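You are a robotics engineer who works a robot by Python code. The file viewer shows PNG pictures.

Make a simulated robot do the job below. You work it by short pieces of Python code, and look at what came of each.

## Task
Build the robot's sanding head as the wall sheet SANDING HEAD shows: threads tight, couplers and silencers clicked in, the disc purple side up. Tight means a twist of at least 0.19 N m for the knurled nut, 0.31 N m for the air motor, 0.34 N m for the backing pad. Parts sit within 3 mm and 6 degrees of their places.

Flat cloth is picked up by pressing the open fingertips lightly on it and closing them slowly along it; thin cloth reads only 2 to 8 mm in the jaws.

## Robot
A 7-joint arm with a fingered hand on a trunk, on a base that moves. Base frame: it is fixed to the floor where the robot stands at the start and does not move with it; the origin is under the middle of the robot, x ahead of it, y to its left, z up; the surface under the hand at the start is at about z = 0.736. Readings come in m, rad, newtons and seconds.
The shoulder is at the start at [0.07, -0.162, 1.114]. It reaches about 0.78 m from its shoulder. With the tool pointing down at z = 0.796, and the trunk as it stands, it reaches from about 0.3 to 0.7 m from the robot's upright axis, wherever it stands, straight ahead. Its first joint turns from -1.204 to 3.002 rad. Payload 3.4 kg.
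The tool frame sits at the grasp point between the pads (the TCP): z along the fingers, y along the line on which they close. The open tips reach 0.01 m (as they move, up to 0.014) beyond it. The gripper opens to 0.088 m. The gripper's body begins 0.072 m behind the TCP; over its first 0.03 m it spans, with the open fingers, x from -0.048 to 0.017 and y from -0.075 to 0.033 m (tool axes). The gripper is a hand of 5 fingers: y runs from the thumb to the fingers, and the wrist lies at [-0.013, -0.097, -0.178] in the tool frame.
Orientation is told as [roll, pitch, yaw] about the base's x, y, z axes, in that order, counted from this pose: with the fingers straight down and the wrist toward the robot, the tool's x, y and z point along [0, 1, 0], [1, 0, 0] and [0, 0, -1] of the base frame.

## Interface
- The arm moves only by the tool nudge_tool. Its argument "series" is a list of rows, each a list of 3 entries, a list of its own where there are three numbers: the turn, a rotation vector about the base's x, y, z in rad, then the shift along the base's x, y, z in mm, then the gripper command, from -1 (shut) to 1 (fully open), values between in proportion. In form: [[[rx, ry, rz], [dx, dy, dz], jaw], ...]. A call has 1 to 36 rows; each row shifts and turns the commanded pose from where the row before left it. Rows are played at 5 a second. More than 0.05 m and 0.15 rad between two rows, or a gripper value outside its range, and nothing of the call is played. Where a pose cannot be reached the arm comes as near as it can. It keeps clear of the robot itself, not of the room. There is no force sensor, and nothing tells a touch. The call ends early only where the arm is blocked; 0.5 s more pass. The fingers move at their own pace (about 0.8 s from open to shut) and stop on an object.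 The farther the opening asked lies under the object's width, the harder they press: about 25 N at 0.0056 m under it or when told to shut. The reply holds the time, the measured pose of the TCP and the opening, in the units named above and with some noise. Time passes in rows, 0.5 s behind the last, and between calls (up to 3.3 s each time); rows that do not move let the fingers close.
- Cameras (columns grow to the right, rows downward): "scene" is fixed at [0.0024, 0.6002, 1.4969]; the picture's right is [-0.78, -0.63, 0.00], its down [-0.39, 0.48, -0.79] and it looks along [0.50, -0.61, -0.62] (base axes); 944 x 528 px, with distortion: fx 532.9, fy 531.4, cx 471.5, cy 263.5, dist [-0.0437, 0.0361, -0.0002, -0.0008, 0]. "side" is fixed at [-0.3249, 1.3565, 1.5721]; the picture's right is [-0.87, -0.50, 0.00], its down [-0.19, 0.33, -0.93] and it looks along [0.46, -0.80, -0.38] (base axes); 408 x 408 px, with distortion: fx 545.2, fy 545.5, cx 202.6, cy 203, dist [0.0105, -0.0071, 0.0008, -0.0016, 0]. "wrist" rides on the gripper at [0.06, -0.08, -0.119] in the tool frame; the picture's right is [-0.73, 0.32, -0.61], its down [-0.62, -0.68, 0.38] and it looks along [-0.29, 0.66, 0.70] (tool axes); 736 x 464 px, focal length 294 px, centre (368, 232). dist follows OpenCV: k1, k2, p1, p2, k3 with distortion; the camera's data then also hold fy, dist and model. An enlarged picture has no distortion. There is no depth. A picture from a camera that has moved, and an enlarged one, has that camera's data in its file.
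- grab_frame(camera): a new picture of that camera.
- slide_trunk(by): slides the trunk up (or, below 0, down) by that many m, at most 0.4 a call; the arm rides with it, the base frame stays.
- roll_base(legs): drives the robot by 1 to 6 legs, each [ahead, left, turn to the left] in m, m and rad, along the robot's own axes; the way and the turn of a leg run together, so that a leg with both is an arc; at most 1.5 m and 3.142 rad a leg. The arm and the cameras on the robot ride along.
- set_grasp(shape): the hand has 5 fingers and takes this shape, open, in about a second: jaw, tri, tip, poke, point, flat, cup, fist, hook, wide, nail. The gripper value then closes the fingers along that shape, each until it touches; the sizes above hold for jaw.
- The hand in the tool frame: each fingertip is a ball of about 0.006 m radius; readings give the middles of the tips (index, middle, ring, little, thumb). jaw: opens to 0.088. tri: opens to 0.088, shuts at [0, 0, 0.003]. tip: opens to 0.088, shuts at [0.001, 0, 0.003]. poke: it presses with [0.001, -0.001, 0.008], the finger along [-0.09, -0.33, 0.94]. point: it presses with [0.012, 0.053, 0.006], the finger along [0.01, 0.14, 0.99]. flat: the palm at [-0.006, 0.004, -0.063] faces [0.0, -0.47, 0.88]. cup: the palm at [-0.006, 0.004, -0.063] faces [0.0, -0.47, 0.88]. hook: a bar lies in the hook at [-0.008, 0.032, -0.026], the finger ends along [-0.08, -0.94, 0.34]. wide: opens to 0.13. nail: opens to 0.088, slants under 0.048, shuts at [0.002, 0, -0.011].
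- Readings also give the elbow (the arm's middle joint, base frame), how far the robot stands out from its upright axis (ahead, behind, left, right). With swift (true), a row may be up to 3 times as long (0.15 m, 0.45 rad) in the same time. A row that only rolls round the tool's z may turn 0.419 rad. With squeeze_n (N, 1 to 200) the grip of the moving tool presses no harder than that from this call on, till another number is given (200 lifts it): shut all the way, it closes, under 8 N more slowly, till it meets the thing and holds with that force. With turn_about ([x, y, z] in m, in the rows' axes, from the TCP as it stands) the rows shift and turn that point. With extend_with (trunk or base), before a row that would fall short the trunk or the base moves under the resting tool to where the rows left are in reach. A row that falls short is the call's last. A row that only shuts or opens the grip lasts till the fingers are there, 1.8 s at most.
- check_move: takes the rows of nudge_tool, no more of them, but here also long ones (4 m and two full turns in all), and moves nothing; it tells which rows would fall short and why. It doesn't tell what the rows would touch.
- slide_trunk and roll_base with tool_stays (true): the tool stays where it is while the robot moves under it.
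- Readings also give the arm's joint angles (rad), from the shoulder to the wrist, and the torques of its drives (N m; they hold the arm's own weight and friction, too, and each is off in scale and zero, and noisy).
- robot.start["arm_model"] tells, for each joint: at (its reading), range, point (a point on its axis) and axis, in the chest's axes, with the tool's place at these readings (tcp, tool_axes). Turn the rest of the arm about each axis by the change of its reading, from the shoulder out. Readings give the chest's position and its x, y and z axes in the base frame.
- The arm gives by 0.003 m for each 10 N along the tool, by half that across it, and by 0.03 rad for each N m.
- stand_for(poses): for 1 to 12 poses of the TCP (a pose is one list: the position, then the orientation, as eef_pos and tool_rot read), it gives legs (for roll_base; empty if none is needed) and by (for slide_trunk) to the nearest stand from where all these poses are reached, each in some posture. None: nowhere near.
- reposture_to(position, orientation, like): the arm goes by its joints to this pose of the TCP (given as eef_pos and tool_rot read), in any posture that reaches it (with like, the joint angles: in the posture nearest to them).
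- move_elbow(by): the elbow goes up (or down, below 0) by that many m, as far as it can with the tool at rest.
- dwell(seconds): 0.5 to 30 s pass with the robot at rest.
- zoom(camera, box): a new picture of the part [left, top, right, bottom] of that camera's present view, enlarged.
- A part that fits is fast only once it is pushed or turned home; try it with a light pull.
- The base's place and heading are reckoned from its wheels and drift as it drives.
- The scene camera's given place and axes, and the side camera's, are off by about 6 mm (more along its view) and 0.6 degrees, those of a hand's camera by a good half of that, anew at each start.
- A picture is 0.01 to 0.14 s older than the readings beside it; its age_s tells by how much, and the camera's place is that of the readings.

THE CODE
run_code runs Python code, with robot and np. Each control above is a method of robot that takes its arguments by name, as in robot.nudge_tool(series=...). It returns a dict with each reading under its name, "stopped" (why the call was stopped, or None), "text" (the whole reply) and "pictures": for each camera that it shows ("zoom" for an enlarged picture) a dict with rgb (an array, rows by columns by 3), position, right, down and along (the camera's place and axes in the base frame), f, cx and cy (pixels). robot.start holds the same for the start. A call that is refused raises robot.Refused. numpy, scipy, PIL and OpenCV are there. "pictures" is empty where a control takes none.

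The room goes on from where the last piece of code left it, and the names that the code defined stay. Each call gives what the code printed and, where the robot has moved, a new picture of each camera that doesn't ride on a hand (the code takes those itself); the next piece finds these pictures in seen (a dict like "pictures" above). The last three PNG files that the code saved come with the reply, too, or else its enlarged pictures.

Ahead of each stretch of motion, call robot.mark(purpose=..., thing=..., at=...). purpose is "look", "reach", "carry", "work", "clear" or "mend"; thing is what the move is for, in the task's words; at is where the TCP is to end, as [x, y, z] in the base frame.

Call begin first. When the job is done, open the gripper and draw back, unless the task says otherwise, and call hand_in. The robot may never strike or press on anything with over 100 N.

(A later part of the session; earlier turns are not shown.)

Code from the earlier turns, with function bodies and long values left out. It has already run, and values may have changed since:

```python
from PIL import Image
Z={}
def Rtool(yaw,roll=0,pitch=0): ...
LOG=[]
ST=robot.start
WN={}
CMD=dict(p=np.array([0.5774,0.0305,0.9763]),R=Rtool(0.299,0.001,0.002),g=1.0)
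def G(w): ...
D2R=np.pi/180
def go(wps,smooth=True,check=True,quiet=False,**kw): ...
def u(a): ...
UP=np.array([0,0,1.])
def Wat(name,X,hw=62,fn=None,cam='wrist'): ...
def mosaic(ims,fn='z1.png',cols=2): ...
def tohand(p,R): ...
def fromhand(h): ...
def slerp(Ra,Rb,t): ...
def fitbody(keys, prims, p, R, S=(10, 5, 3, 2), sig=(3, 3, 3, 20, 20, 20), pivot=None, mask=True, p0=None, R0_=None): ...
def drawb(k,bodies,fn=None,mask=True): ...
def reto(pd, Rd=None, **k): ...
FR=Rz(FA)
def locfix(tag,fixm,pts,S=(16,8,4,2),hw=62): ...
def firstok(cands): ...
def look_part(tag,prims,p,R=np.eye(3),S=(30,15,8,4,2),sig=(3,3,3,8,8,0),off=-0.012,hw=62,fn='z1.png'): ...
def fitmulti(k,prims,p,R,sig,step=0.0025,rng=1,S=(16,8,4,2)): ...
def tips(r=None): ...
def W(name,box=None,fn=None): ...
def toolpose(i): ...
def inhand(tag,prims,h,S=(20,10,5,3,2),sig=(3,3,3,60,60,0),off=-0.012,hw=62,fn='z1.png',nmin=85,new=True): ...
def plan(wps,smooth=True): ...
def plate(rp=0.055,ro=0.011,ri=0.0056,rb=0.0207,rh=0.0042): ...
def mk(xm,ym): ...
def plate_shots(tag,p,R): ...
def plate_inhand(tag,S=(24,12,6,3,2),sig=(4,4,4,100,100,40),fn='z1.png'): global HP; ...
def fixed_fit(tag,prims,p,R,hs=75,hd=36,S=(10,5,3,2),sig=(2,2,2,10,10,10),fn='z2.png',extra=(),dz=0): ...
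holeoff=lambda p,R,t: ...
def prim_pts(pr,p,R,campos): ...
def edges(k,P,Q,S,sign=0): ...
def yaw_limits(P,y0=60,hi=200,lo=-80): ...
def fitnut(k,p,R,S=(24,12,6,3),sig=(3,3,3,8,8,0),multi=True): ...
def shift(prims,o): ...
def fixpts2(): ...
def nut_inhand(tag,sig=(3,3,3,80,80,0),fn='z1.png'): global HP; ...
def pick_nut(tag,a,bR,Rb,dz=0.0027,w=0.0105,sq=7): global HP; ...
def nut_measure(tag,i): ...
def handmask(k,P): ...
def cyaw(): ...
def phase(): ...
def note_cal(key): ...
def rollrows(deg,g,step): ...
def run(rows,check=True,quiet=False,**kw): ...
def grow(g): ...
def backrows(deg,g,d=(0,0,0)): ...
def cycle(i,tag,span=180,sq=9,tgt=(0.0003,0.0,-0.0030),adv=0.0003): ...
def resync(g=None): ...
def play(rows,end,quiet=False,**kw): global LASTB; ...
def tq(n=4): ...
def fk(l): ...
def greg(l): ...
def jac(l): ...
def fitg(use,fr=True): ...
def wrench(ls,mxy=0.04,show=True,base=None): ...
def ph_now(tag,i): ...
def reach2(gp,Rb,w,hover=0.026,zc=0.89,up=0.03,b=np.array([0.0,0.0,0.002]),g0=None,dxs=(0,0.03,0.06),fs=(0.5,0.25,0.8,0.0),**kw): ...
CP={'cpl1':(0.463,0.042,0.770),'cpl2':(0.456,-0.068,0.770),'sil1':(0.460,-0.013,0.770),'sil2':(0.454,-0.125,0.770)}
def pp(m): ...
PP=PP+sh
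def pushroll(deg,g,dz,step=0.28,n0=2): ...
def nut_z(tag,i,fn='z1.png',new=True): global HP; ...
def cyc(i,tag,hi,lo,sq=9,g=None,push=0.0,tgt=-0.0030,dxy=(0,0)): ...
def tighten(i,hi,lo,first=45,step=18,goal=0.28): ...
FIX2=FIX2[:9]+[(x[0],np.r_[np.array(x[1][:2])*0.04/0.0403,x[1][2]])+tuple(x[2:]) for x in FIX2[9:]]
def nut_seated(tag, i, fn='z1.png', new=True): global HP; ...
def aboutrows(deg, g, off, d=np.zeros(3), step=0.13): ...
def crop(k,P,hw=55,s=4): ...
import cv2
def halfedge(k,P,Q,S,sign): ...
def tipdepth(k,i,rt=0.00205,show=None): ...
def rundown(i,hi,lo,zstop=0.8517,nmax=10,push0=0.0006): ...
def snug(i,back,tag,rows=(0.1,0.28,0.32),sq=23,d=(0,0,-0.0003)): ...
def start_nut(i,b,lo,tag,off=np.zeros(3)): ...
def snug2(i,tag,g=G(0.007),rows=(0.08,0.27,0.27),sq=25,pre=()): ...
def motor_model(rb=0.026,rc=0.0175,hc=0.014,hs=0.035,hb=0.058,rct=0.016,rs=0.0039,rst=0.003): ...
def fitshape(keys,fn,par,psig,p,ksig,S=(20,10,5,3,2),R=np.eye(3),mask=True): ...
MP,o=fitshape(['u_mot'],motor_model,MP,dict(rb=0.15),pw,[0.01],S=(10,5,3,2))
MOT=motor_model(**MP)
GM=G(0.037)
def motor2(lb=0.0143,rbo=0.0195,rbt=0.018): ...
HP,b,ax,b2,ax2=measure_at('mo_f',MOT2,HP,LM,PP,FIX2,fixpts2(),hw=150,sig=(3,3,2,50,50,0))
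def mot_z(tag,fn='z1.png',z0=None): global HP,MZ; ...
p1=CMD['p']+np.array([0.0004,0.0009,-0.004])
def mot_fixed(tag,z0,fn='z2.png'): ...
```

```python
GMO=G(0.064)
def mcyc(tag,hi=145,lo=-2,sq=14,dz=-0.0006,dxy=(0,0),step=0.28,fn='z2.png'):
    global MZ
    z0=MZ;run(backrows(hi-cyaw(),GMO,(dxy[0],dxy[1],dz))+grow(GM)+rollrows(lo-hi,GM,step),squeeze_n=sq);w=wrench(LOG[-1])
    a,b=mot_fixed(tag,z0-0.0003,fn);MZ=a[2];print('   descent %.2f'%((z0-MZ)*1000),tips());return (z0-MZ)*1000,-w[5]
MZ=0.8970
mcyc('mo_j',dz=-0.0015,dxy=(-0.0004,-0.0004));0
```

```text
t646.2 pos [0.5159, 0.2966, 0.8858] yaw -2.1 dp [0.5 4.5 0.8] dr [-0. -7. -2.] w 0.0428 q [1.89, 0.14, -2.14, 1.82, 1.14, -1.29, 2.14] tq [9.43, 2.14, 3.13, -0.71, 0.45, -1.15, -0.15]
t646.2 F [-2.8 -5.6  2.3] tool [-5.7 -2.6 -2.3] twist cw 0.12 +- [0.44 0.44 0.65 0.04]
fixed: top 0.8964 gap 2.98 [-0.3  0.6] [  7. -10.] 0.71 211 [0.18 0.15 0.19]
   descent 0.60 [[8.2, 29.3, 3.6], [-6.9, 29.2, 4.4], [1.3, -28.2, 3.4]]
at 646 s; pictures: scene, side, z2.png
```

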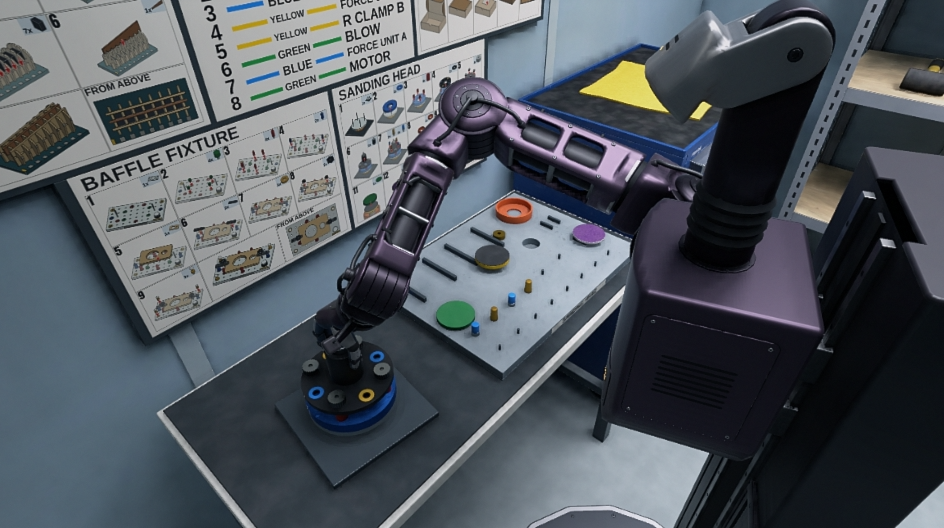

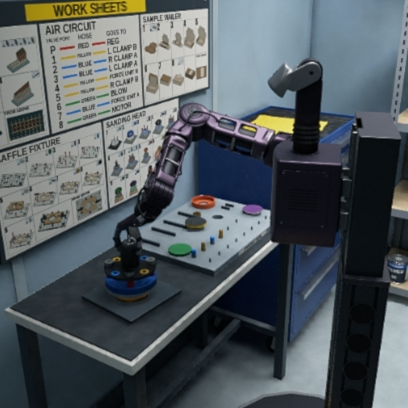

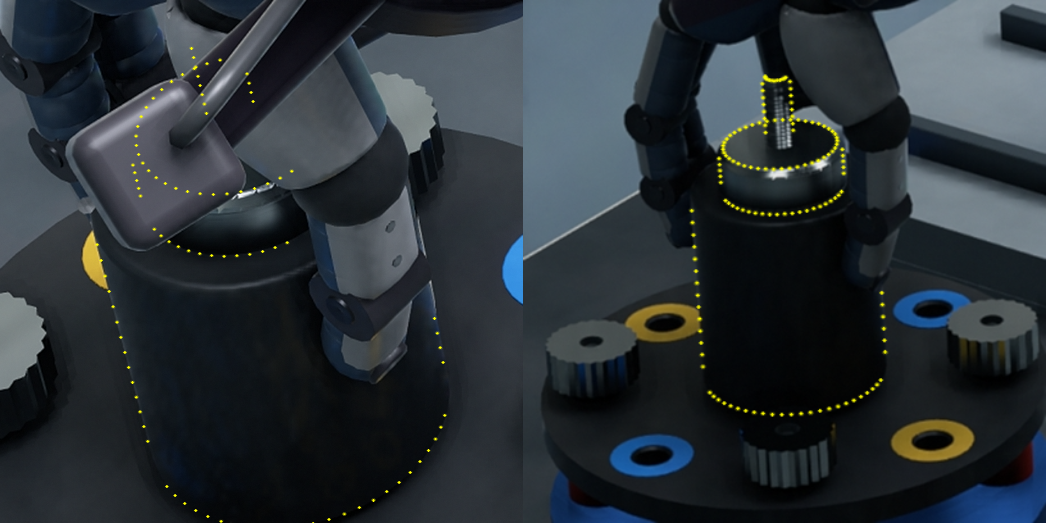

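```python
for k in range(5):
    d,t=mcyc('mo_k%d'%k,dxy=(0.0007,0.0012) if k==0 else (0,0),sq=14)
    if MZ-MP['hb']-PP[2]<0.0009 or t>0.25 or d<0.2: break
```

```text
t653.1 pos [0.5167, 0.2963, 0.8863] yaw -2.0 dp [0.6 3.  1.9] dr [ 1. -8. -0.] w 0.043 q [1.9, 0.14, -2.14, 1.82, 1.14, -1.28, 2.13] tq [9.57, -0.07, 5.0, -1.12, -0.3, 0.24, -0.01]
t653.1 F [-1.7  2.1  0.3] tool [ 2.  -1.7 -0.3] twist cw 0.01 +- [0.45 0.45 0.64 0.04]
fixed: top 0.8959 gap 2.44 [-0.4  0.7] [ 6. -8.] 0.7 223 [0.18 0.15 0.19]
   descent 0.55 [[8.1, 27.8, 3.3], [-6.7, 28.1, 3.9], [0.0, -30.5, 2.7]]
t660.2 pos [0.5175, 0.2961, 0.8852] yaw -2.0 dp [1.4 2.8 1.4] dr [ 1. -8. -0.] w 0.0422 q [1.87, 0.15, -2.11, 1.82, 1.12, -1.31, 2.12] tq [9.07, -0.31, 5.59, -1.23, -0.16, 0.17, 0.02]
t660.2 F [-2.6  2.   1.2] tool [ 1.9 -2.7 -1.2] twist cw 0.09 +- [0.44 0.45 0.64 0.04]
fixed: top 0.8952 gap 1.73 [-0.3  0.6] [  7. -10.] 0.64 229 [0.18 0.15 0.19]
   descent 0.71 [[8.1, 27.8, 3.3], [-7.4, 28.2, 3.2], [-0.6, -30.4, 1.6]]
t667.0 pos [0.5157, 0.2961, 0.8838] yaw -1.9 dp [-0.4  2.8  0.6] dr [-0. -5.  2.] w 0.0431 q [1.88, 0.15, -2.12, 1.82, 1.14, -1.3, 2.12] tq [9.29, 0.15, 5.47, -1.16, -0.21, 0.06, -0.01]
t667.0 F [-2.5  1.5  1.7] tool [ 1.4 -2.5 -1.7] twist cw 0.05 +- [0.44 0.45 0.64 0.04]
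fixed: top 0.8947 gap 1.27 [-0.6  0.8] [  9. -11.] 0.64 218 [0.19 0.16 0.2 ]
   descent 0.46 [[6.8, 28.2, 3.1], [-8.1, 28.8, 3.3], [0.8, -30.1, 3.6]]
t674.3 pos [0.5167, 0.2967, 0.8834] yaw -1.5 dp [0.6 3.4 0.8] dr [-3. -9.  9.] w 0.0433 q [1.9, 0.13, -2.14, 1.82, 1.14, -1.28, 2.13] tq [9.42, -0.55, 5.04, -0.93, 0.03, -0.09, -0.08]
t674.3 F [-3.5 -0.   2. ] tool [-0.1 -3.5 -2.1] twist cw 0.03 +- [0.45 0.45 0.65 0.04]
fixed: top 0.8939 gap 0.45 [-0.1  0.5] [10. -9.] 0.67 213 [0.18 0.15 0.19]
   descent 0.82 [[8.1, 27.8, 2.8], [-8.1, 28.3, 3.3], [-0.4, -30.1, 3.5]]
at 674 s; pictures: scene, side, z2.png
```

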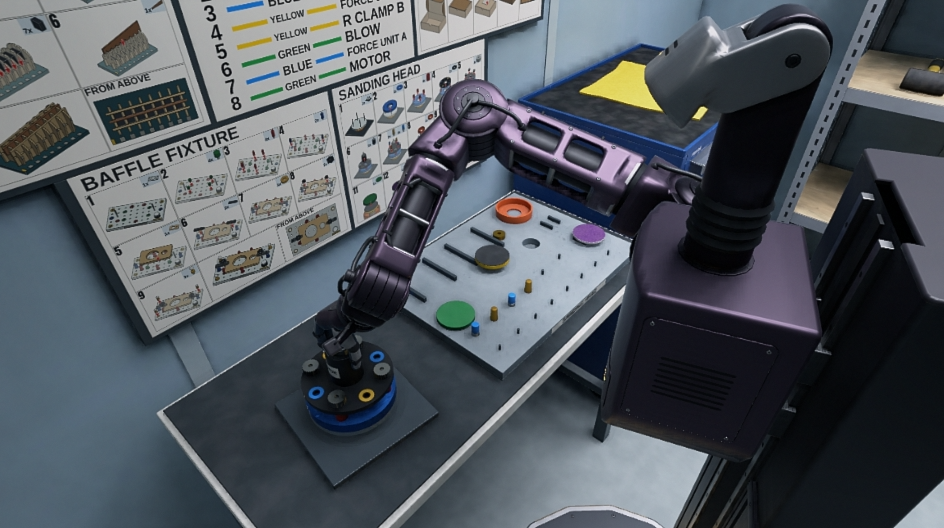

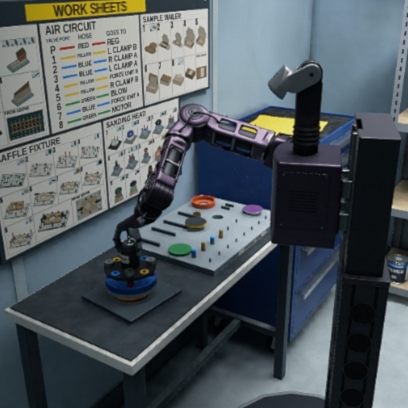

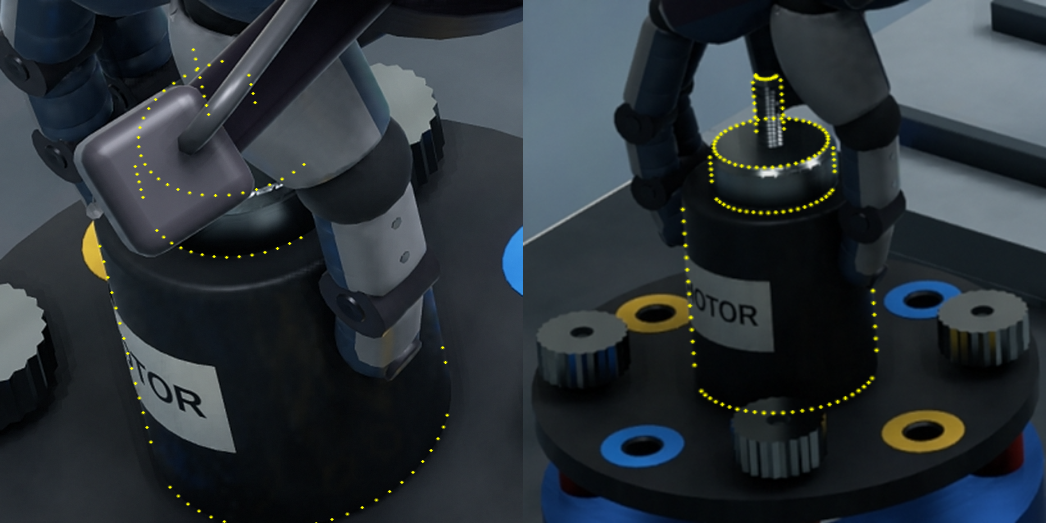

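```python
def mtighten(g,go_,first,goal,lo=-2,hi=145,sq=19,dz=-0.0004,back=True,big=28,small=12):
    if back: run(backrows(hi-cyaw(),go_,(0,0,dz))+grow(g)+rollrows(-first,g,0.28),squeeze_n=sq,quiet=True)
    while True:
        t=-wrench(LOG[-1])[5];print('   yaw %.0f'%cyaw(),ST['width'],tips(),'lag %.0f'%((ST['tool_rot'][2]-cyaw()*D2R)*1000))
        st=big if t<0.17 else small
        if t>=goal or cyaw()-lo<6: return t
        st=min(st,cyaw()-lo);run(rollrows(-st,g,0.28) if st>15 else [[[0.,0.,-st*D2R],[0.,0.,0.],g]],quiet=True)
t=mtighten(GM,GMO,70,0.44);a,b=mot_fixed('mo_m',MZ-0.0003);MZ=a[2]
```

```text
t680.1 F [-0.3 -1.1  0.1] tool [ 0.  -1.1 -0.1] twist cw 0.05 +- [0.55 0.85 0.93 0.04]
   yaw 75 0.0412 [[7.5, 27.5, 3.0], [-6.7, 27.6, 3.3], [-0.4, -30.5, 1.7]] lag 2
t681.2 F [-0.7 -1.7  1.7] tool [-0.6 -1.7 -1.7] twist cw 0.07 +- [0.48 0.74 0.8  0.04]
   yaw 47 0.0412 [[7.8, 26.5, 4.5], [-6.7, 27.6, 3.3], [-0.4, -30.5, 1.7]] lag 1
t682.1 F [-3.4 -0.9  1.8] tool [ 0.2 -3.5 -1.8] twist cw 0.04 +- [0.46 0.53 0.68 0.04]
   yaw 19 0.0412 [[7.8, 26.5, 4.5], [-6.7, 27.6, 3.3], [1.2, -29.5, 1.6]] lag -3
t683.1 F [-2.3 -1.3  2. ] tool [-1.4 -2.3 -2. ] twist cw -0.00 +- [0.44 0.45 0.64 0.04]
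   yaw -2 0.0412 [[7.8, 26.5, 4.5], [-6.7, 27.6, 3.3], [1.1, -29.7, 1.5]] lag 4
fixed: top 0.8932 gap -0.20 [-0.1  0.4] [  8. -10.] 0.7 230 [0.19 0.16 0.2 ]
at 683 s; pictures: scene, side, z2.png
```

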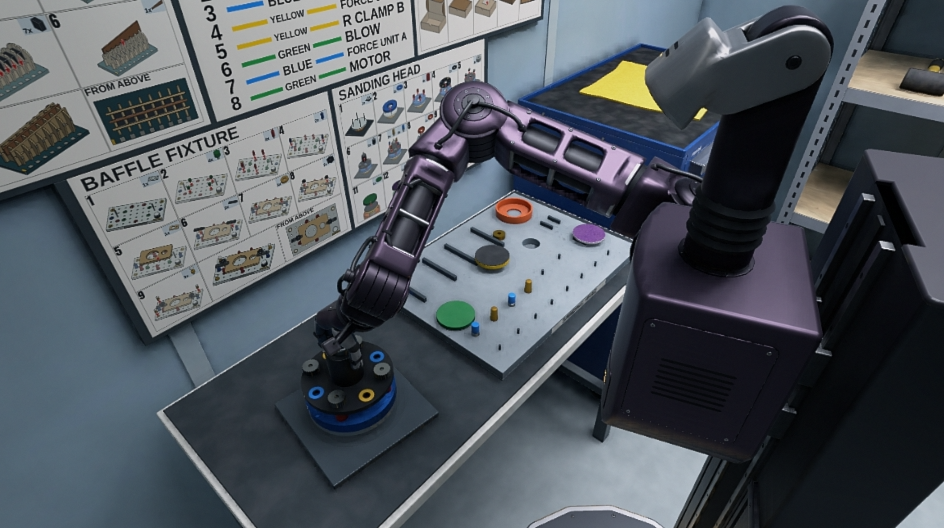

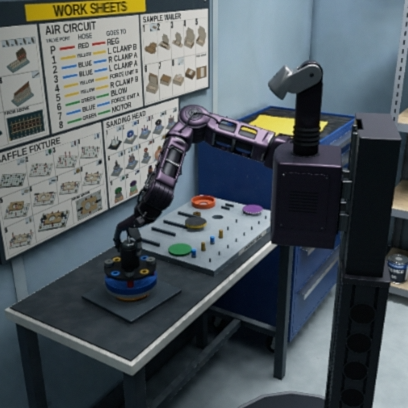

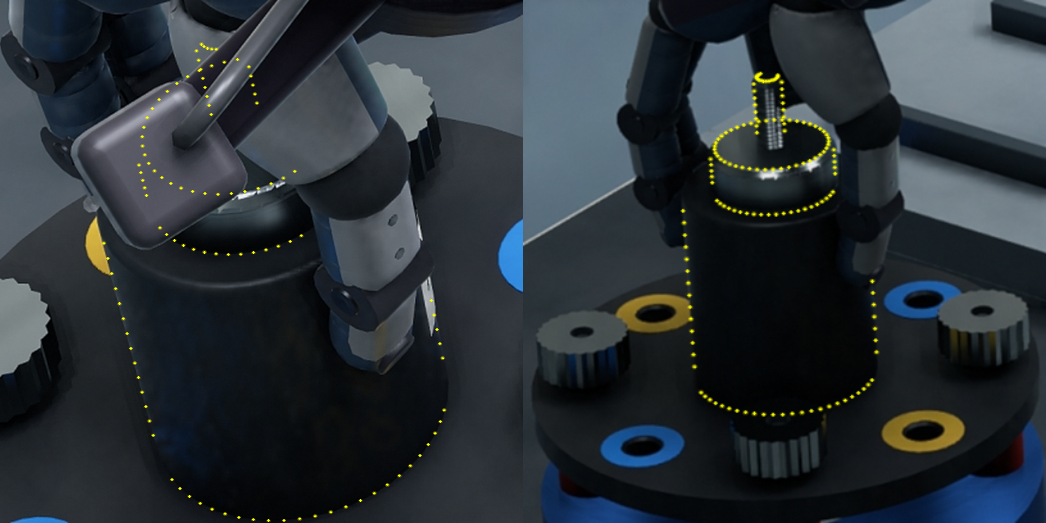

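```python
t=mtighten(GM,GMO,40,0.44,big=34);a,b=mot_fixed('mo_n',MZ-0.0003);MZ=a[2]
```

```text
t688.5 F [ 0.  -2.6  1.5] tool [ 0.7 -2.5 -1.5] twist cw 0.03 +- [0.37 0.67 0.6  0.04]
   yaw 105 0.0407 [[7.4, 26.9, 2.7], [-6.6, 27.6, 3.3], [-1.3, -30.1, 3.6]] lag 1
t689.8 F [ 3.  -6.   1.6] tool [-4.7 -4.8 -1.7] twist cw 0.28 +- [0.52 0.87 0.89 0.04]
   yaw 71 0.0411 [[8.1, 25.9, 2.8], [-6.6, 27.6, 3.3], [2.1, -30.2, 3.2]] lag 21
t690.5 F [ 7.4 -8.9  1.3] tool [-10.9  -4.1  -1.4] twist cw 0.44 +- [0.47 0.82 0.82 0.04]
   yaw 59 0.0392 [[8.0, 23.7, 3.8], [-6.5, 28.5, 3.7], [1.6, -29.6, 2.6]] lag 22
fixed: top 0.8931 gap -0.32 [-0.2  0.5] [ 7. -7.] 0.66 214 [0.18 0.13 0.21]
at 691 s; pictures: scene, side, z2.png
```

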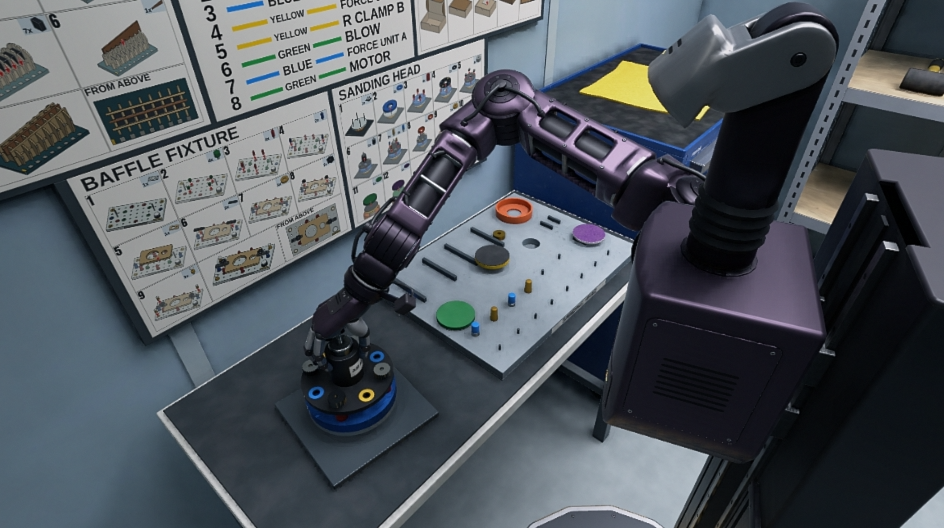

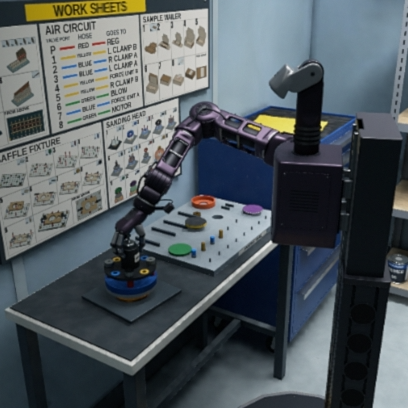

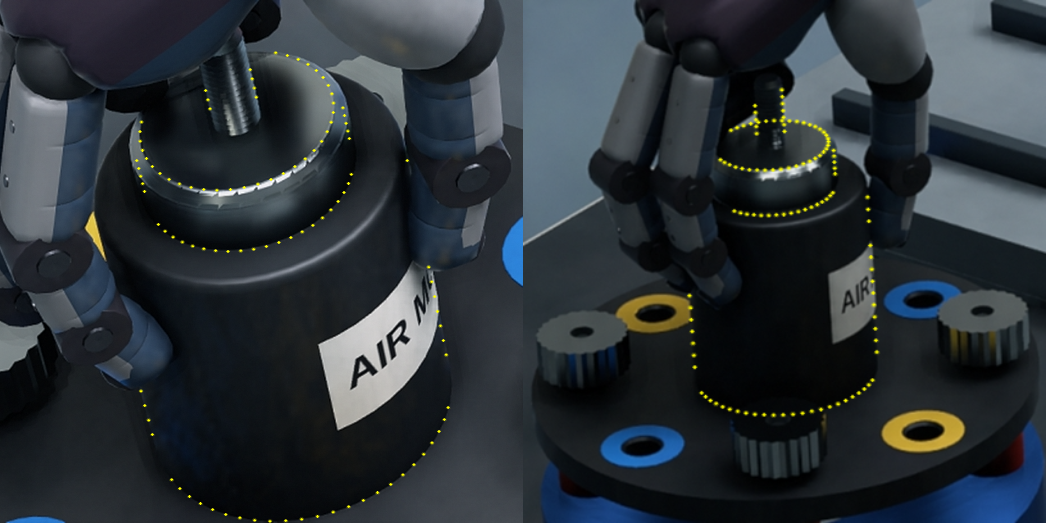

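```python
Z['lab0']=dict(Z['mo_ns']);run([[[0.,0.,-8*D2R],[0.,0.,0.],GM]]);wrench(LOG[-1]);print(tips());a,b=mot_fixed('mo_o',MZ)
```

```text
t691.2 pos [0.5116, 0.3006, 0.8834] yaw 51.9 dp [-4.5  7.3  1.6] dr [ 8.  0. 16.] w 0.0395 q [1.84, 0.42, -2.11, 1.88, 1.0, -0.71, 1.21] tq [9.8, 5.91, 2.32, -3.68, -0.48, -2.18, -0.1]
t691.2 F [ 5.6 -9.1  1. ] tool [-10.   -3.7  -1. ] twist cw 0.38 +- [0.46 0.76 0.78 0.04]
[[8.8, 23.5, 3.2], [-7.1, 28.7, 4.0], [1.6, -29.6, 2.6]]
fixed: top 0.8930 gap -0.40 [-0.2  0.4] [ 6. -8.] 0.67 233 [0.19 0.13 0.21]
at 691 s; pictures: scene, side, z2.png
```

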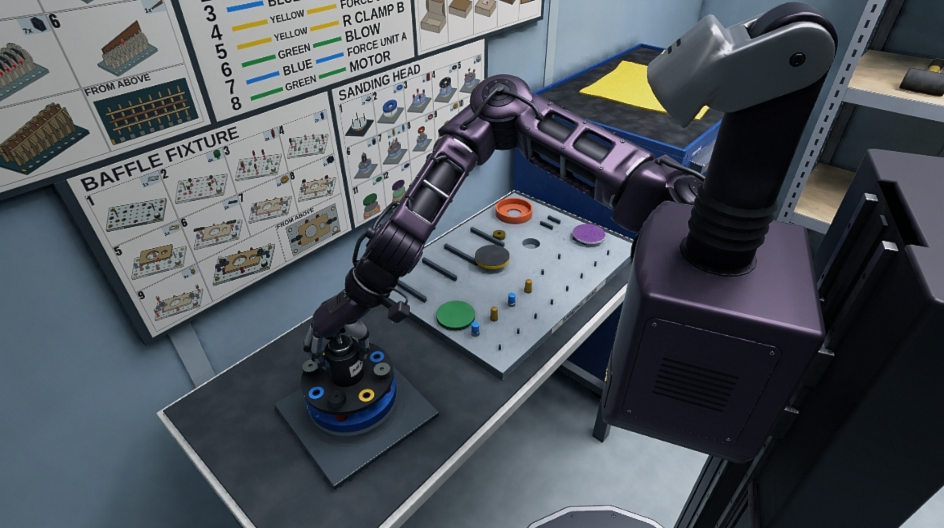

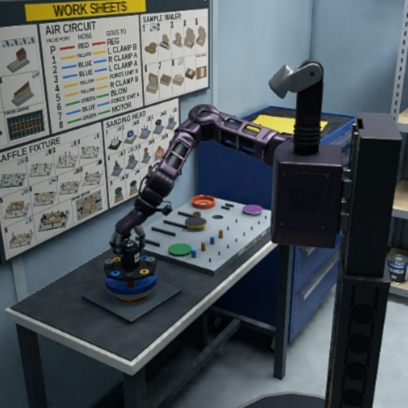

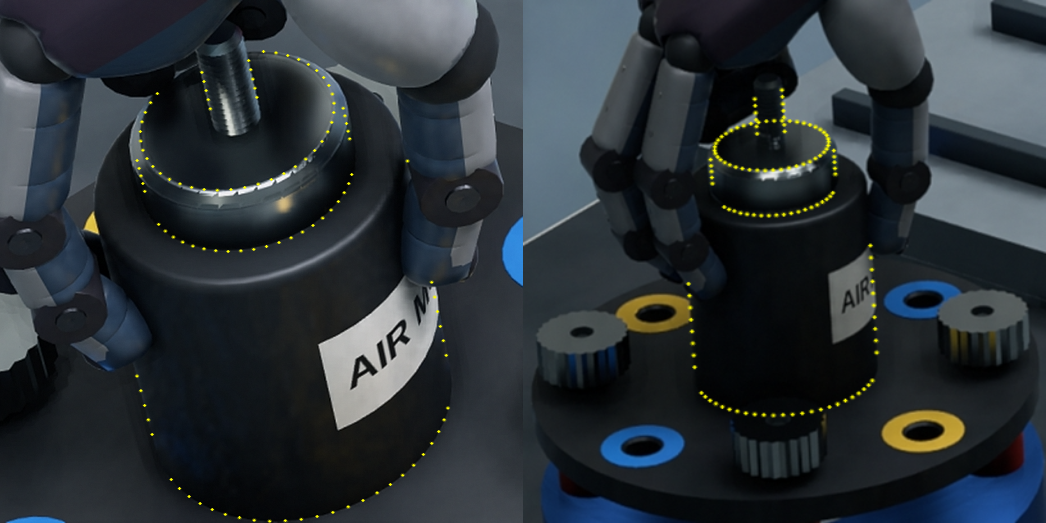

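```python
MZ=0.8931;MOTP=np.r_[PP[:2],MZ]
def cpl_model(r=0.0074,rc=0.008,h=0.024,hc=0.007,rt=0.0071):
    return [('s',(0,0),r,-h+hc+0.002,-0.002,9),('n',(0,0,-0.0006),rt,np.arange(100,261,10)),('s',(0,0),rc,-h+0.001,-h+hc-0.001,3),('n',(0,0,-h),rc,np.arange(-75,76,10)),('n',(0,0,-h+hc),r,np.arange(-70,71,10))]
def sil_model(r0=0.0074,r1=0.0064,rc=0.008,h=0.026,hc=0.006,rt=0.006):
    return [('s',(0,0),(r0,r1),-h+hc+0.002,-0.002,9),('n',(0,0,-0.0006),rt,np.arange(100,261,10)),('s',(0,0),rc,-h+0.001,-h+hc-0.001,3),('n',(0,0,-h),rc,np.arange(-75,76,10))]
CPP=dict(r=0.0074,rc=0.008,h=0.024,hc=0.007,rt=0.0071);SLP=dict(r0=0.0074,r1=0.0064,rc=0.008,h=0.026,hc=0.006,rt=0.006)
POS={};ims=[];ims2=[]
for k,P in CP.items():
    fn,par=(cpl_model,CPP) if k[0]=='c' else (sil_model,SLP);P=np.r_[P[:2],0.755+par['h']]
    Wat(k+'_s',P-0.012*UP,26,cam='scene');Wat(k+'_d',P-0.012*UP,14,cam='side')
    p1,_,_=fitbody([k+'_s',k+'_d'],fn(**par),P,np.eye(3),S=(25,12,6,3),sig=(3,3,2,0,0,0),mask=False)
    p2,_,_=fitmulti(k+'_a',fn(**par),p1+[-0.0015,0.0012,0.0015],np.eye(3),(2,2,2,0,0,0));print(k,p1,p2-p1);POS[k]=(p1,p2)
    ims.append(drawb(k+'_a',[(fn(**par),p2,np.eye(3))]));ims2.append(drawb(k+'_s',[(fn(**par),p1,np.eye(3))])[:,272:672])
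mosaic(ims,'z1.png');Image.fromarray(np.hstack(ims2)).save('z2.png')
```

```text
cpl1 [0.4626 0.0428 0.7796] [-0.0013  0.0004  0.0027]
cpl2 [ 0.4565 -0.0679  0.7793] [-0.0019  0.0004  0.0051]
sil1 [ 0.4597 -0.0128  0.7823] [-0.0016  0.0009  0.0021]
sil2 [ 0.4536 -0.1236  0.782 ] [-0.002   0.002   0.0045]
at 691 s; pictures: z1.png, z2.png
```

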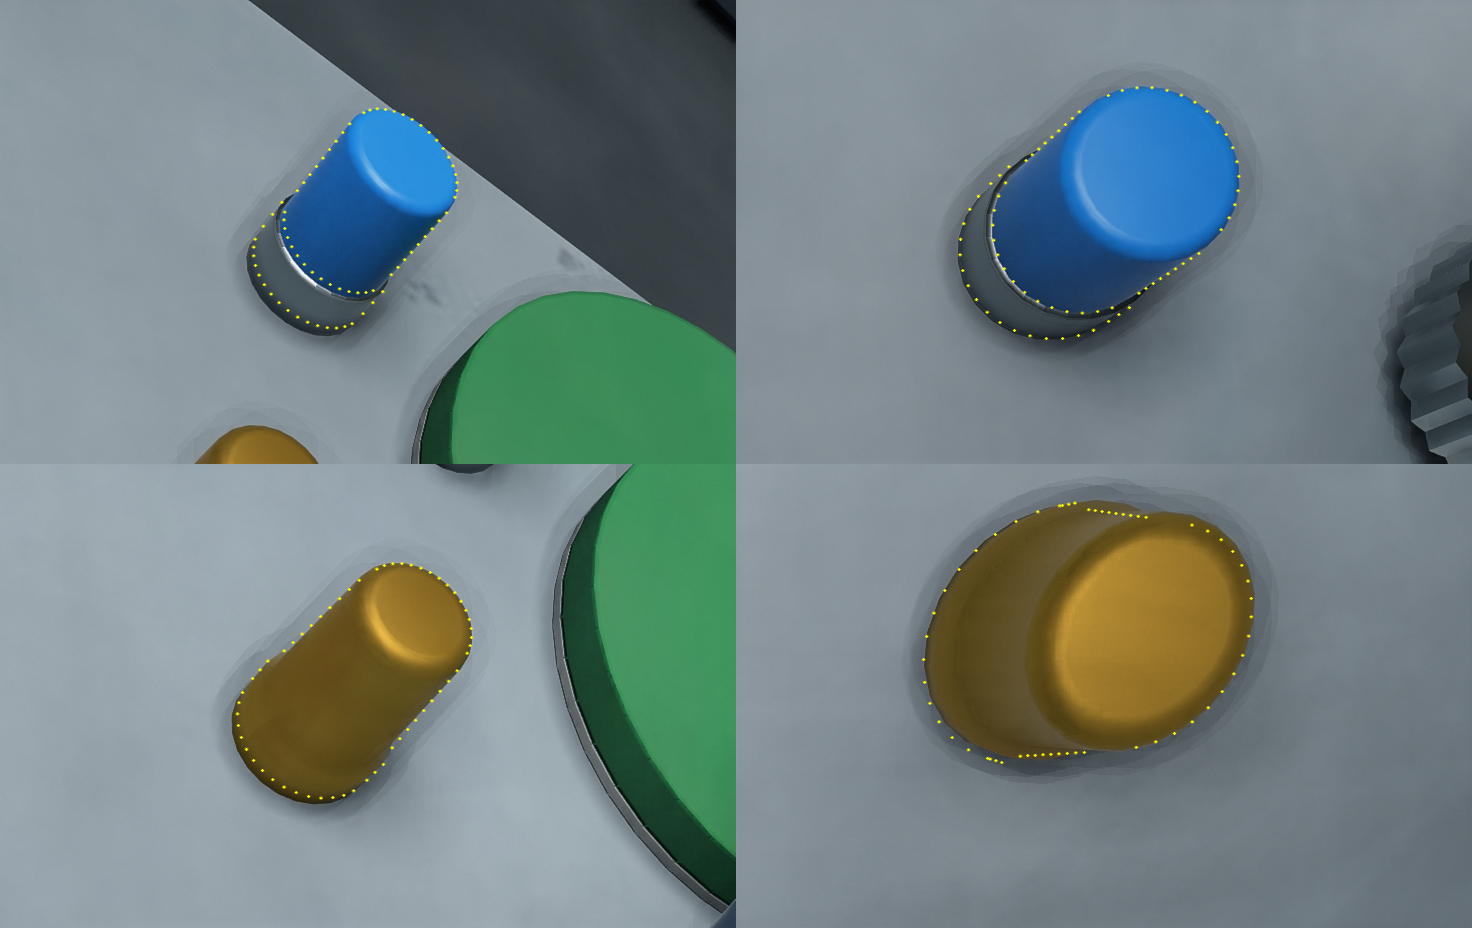

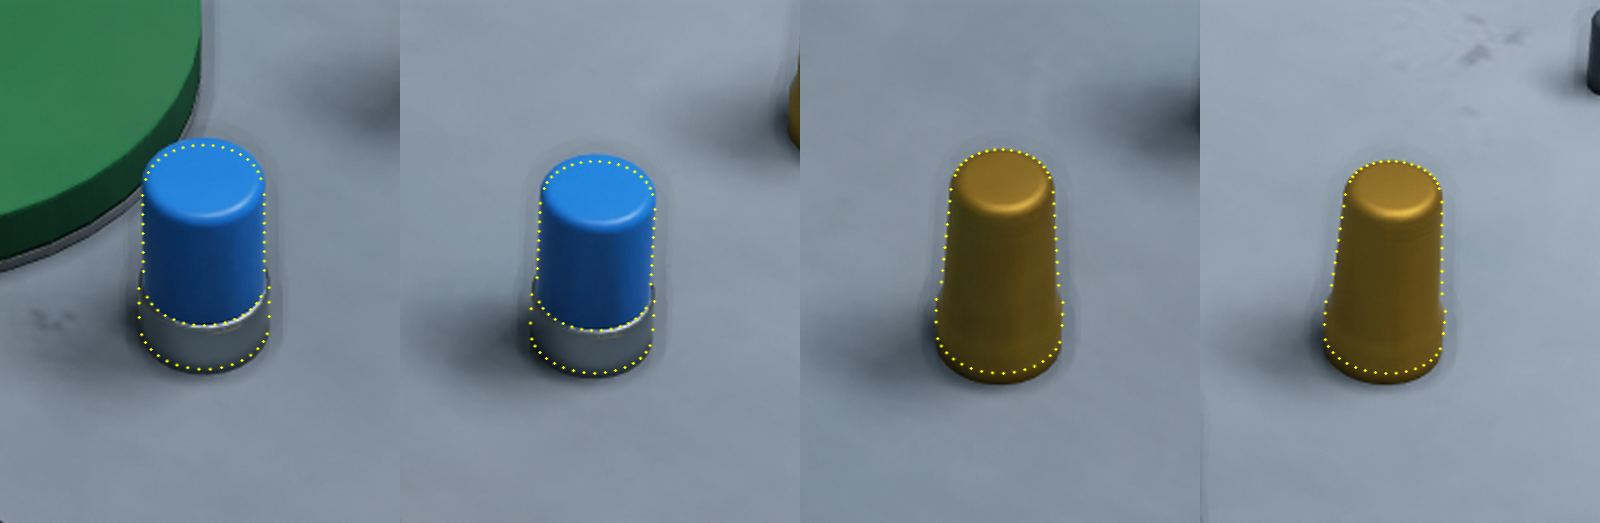

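```python
st=Z['cpl1_a']['st'];WN[st]=np.array([0.0015,-0.0012,-0.0015,0,0,0])
CPP.update(h=0.0257,hc=0.0075);SLP.update(h=0.028,hc=0.0075);ims=[]
res_={}
for k in CP:
    fn,par=(cpl_model,CPP) if k[0]=='c' else (sil_model,SLP);P=np.r_[POS[k][0][:2],0.7549+par['h']]
    out,o=fitshape([k+'_s',k+'_d',k+'_a'],fn,par,dict(),P,[0.2,0.4,0.7],S=(10,6,3,2),mask=False);res_[k]=out;POS[k]=o[0][1];ims.append(drawb(k+'_a',[(o[2][0],o[2][1],np.eye(3))]))
mosaic(ims,'z1.png')
CPP={n:(res_['cpl1'][n]+res_['cpl2'][n])/2 for n in CPP};SLP={n:res_['sil1'][n]*0.7+res_['sil2'][n]*0.3 for n in SLP};CPL=cpl_model(**CPP);SIL=sil_model(**SLP)
def port(a): return PP+FR@(0.055*u(a))
for a_ in (0,90,180,270): print(a_,port(a_),yaw_limits(port(a_)+0.022*UP))
```

```text
{'r': np.float64(7.42), 'rc': np.float64(7.97), 'h': np.float64(26.08), 'hc': np.float64(8.06), 'rt': np.float64(7.22)} p [0.4628 0.0425 0.7804] off [ 0.   0.   0.  -0.1 -0.1 -0.   0.1  0.1 -0.1] q 0.95
{'r': np.float64(7.41), 'rc': np.float64(7.94), 'h': np.float64(26.03), 'hc': np.float64(8.1), 'rt': np.float64(7.25)} p [ 0.4565 -0.0678  0.7804] off [ 0.  -0.   0.  -0.2 -0.  -0.1  0.3  0.3 -0.1] q 0.94
{'r0': np.float64(7.08), 'r1': np.float64(6.55), 'rc': np.float64(7.95), 'h': np.float64(27.87), 'hc': np.float64(7.49), 'rt': np.float64(6.17)} p [ 0.4596 -0.0126  0.7823] off [-0.  -0.   0.  -0.  -0.   0.   0.2  0.2 -0.1] q 0.98
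{'r0': np.float64(7.06), 'r1': np.float64(6.52), 'rc': np.float64(7.97), 'h': np.float64(27.95), 'hc': np.float64(7.49), 'rt': np.float64(6.15)} p [ 0.4535 -0.1234  0.782 ] off [ 0.1  0.   0.  -0.1 -0.  -0.  -0.3 -0.2  0. ] q 0.86
0 [0.5725 0.288  0.8347] [(np.int64(140), 'row 13: joint 5, 6 at its end (1 is at the shoulder)'), (np.int64(-60), 'row 17: joint 3, 6 at its end (1 is at the shoulder)')]
90 [0.5278 0.3516 0.8347] [(np.int64(150), 'row 14: joint 5, 6 at its end (1 is at the shoulder)'), (np.int64(-50), 'row 16: joint 2, 6 at its end (1 is at the shoulder)')]
180 [0.4641 0.3069 0.8347] [(np.int64(180), 'row 17: joint 5, 6 at its end (1 is at the shoulder)'), (np.int64(-70), "row 18: the arm would meet the robot's body")]
270 [0.5088 0.2433 0.8347] [(np.int64(170), 'row 16: joint 5, 6 at its end (1 is at the shoulder)'), -80]
at 691 s; pictures: scene, side, z1.png
```

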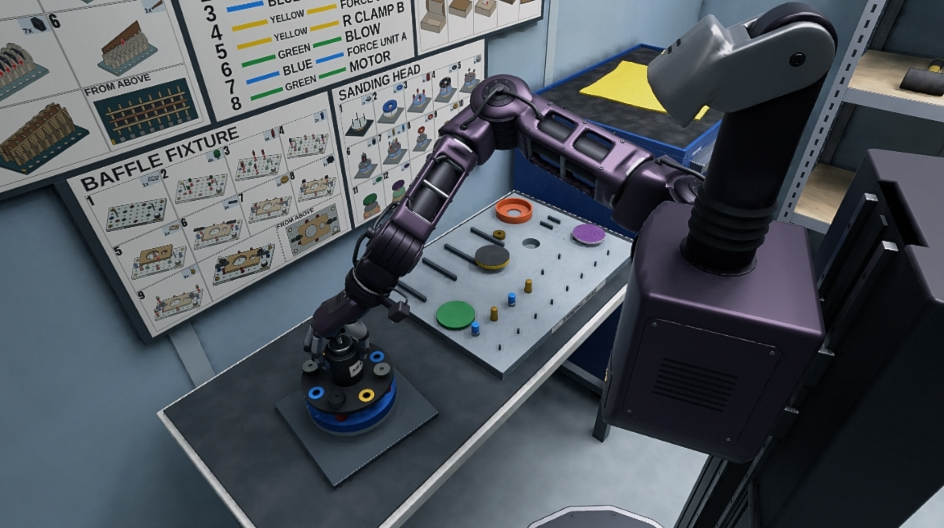

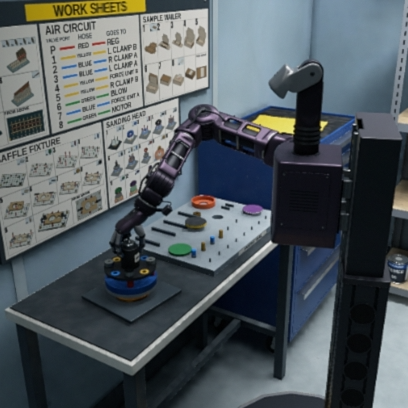

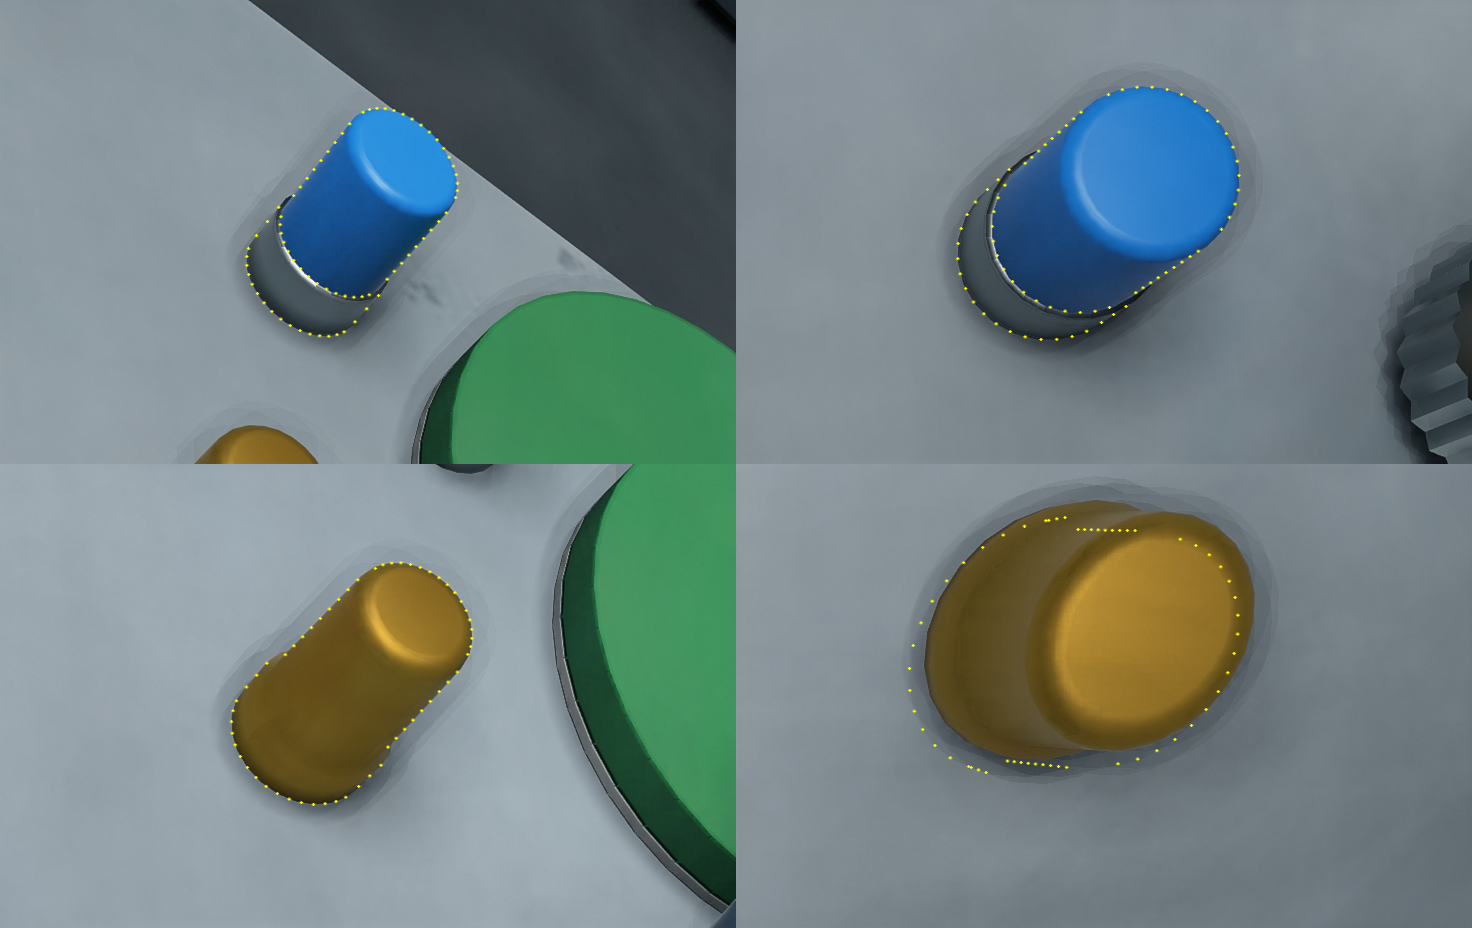

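```python
a=POS['sil1'].copy();Rb=Rtool(82*D2R);DZS=0.006;WO=0.028
robot.mark(purpose='reach',thing='silencer',at=[float(v) for v in a-DZS*UP])
def reach3(gp,Rb,w,pre,hover=0.024,zm=0.885,b=np.array([0.0,0.0035,0.0012]),dxs=(0,0.03,-0.03,0.06),fs=(0.55,0.25,0.8,1.0,0.0),fm=0.55,**kw):
    e=plan(list(pre))[1];p0=e['p'];Ra=e['R'];tp=np.array(gp)-b;d=tp-p0;d[2]=0;dh=d/np.linalg.norm(d)
    def mk(dx,f):
        m=p0+(tp-p0)*fm+[dx,0,0];m[2]=zm
        return list(pre)+[dict(p=m,R=slerp(Ra,Rb,f),g=G(w)),dict(p=np.r_[(tp-dh*0.012)[:2],tp[2]+hover+0.025],R=Rb),dict(p=tp+hover*UP,v=0.016)]
    return go(firstok([((dx,f),mk(dx,f)) for dx in dxs for f in fs]),check=False,**kw)
pc=CMD['p'].copy()
reach3(a-DZS*UP,Rb,WO,[dict(g=GMO,n=1),dict(p=pc+0.062*UP,v=0.025),dict(p=pc+np.array([-0.006,-0.06,0.066]))],zm=0.9,squeeze_n=5)
a,bR=look_part('s1_a',SIL,a+[-0.0015,0.0012,0.0015],sig=(3,3,1.5,5,5,0));print(note_cal('tray'));wrench(LOG[-1]);0
```

```text
path (0, 0.55) 17 rows
t696.2 pos [0.4596, -0.0121, 0.8015] yaw 82.0 dp [-0.   4.   2.4] dr [ 3. -2. -0.] w 0.0288 q [1.69, 1.45, -2.21, 2.05, 1.86, -0.58, -0.86] tq [4.23, -2.13, 4.66, 0.32, 0.17, 0.32, -0.04]
part [ 0.458  -0.0115  0.7828] [-0.09 -0.12 -0.99  0.69 -0.95  0.  ] 0.94 47 [0.27 0.3  0.51 4.13 3.9  0.  ]
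[-0.0003  0.0046  0.    ]
t696.2 F [ 0.1  0.2 -0.5] tool [-0.1  0.2  0.5] twist cw 0.04 +- [0.46 0.81 0.96 0.04]
at 696 s; pictures: scene, side, z1.png
```

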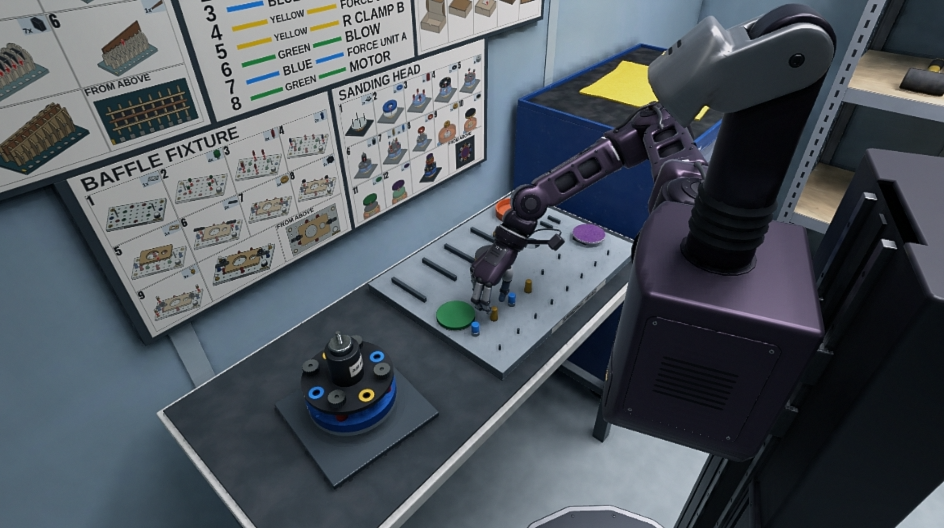

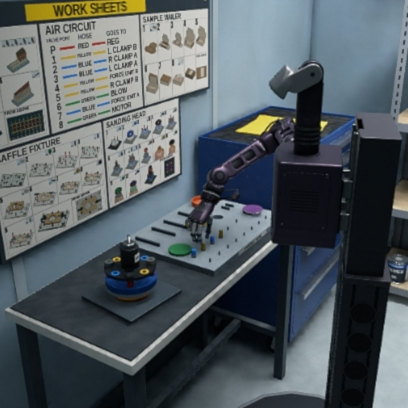

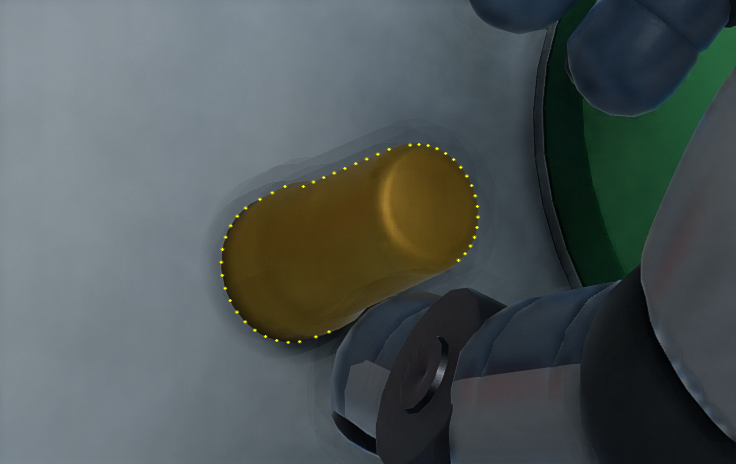

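```python
GS_=G(0.002)
def pick_pin(tag,prims,a,Rb,sq=4.5,dz=DZS,lift=0.0):
    global HP
    tg=np.array([0.0002,0.0014,-dz]);go([reto(a-Rb@tg,Rb,v=0.012)],quiet=True)
    HP=inhand(tag+'0',prims,(tg.copy(),Rb.T),fn=None,sig=(3,3,1,6,6,0),nmin=25);e=HP[0]-tg
    if abs(e[0])>0.0007 or abs(e[1])>0.0016 or abs(e[2])>0.002:
        go([dict(p=CMD['p']+Rb@e*0.85,n=1)],quiet=True);HP=inhand(tag+'0',prims,(HP[0]-e*0.85,HP[1]),fn=None,sig=(3,3,1,6,6,0),nmin=25)
    r=go([dict(g=GS_,n=1)],smooth=False,check=False,squeeze_n=sq,quiet=True);print(r['width'],tips())
    HP=inhand(tag+'1',prims,HP,sig=(2,2,0.7,40,40,0),nmin=22);wrench(LOG[-1])
pick_pin('s1_b',SIL,a,Rb)
```

```text
in hand [ 0.   0.6 -5.5] axis [-3. -0.] world [ 0.4581 -0.0115  0.7835] [-3. -4.] 40 50
0.0078 [[8.1, 9.0, 2.8], [-7.2, 11.0, 3.5], [0.2, -10.3, 3.4]]
in hand [ 0.5  2.2 -5.8] axis [ -5. -29.] world [ 0.458  -0.0099  0.7843] [-2. 24.] 33 36
t698.8 F [-0.2  0.2 -0.6] tool [0.3 0.2 0.6] twist cw -0.00 +- [0.46 0.85 1.05 0.04]
at 699 s; pictures: scene, side, z1.png
```

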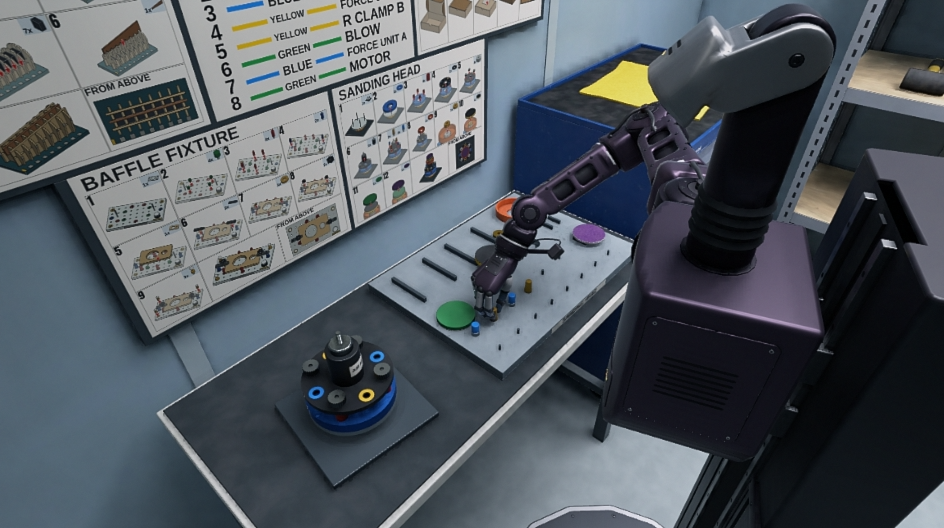

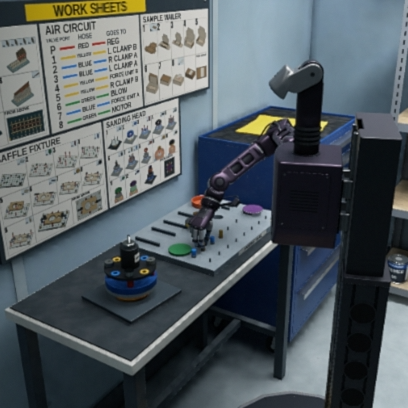

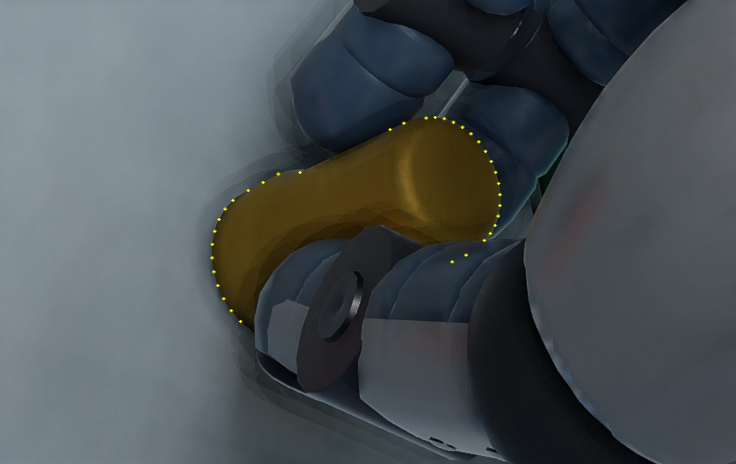

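```python
robot.mark(purpose='carry',thing='silencer',at=[float(v) for v in port(0)+0.022*UP])
go([dict(p=CMD['p']+0.03*UP,v=0.007)]);print(tips());HP=inhand('s1_c',SIL,HP,sig=(2,2,1,80,80,0),nmin=22,off=-0.016);p,R=fromhand(HP)
Wat('s1_s',p-0.02*UP,26,cam='scene');Wat('s1_d',p-0.02*UP,14,cam='side');drawb('s1_s',[(SIL,p,R)],'z2.png');drawb('s1_d',[(SIL,p,R)],'z3.png');0
```

```text
t700.3 pos [0.4585, -0.013, 0.8087] yaw 82.0 dp [0.1 4.6 2. ] dr [ 7. -4.  0.] w 0.0089 q [1.68, 1.48, -2.17, 2.06, 1.85, -0.62, -0.84] tq [4.6, -1.46, 4.69, 0.46, 0.24, 0.27, -0.07]
[[7.2, 10.5, 2.7], [-7.4, 9.8, 3.1], [0.9, -10.5, 2.4]]
in hand [ 0.5  2.2 -5.6] axis [  5. -15.] world [ 0.4598 -0.0112  0.8142] [4. 8.] 34 39
at 700 s; pictures: scene, side, z1.png, z2.png, z3.png
```

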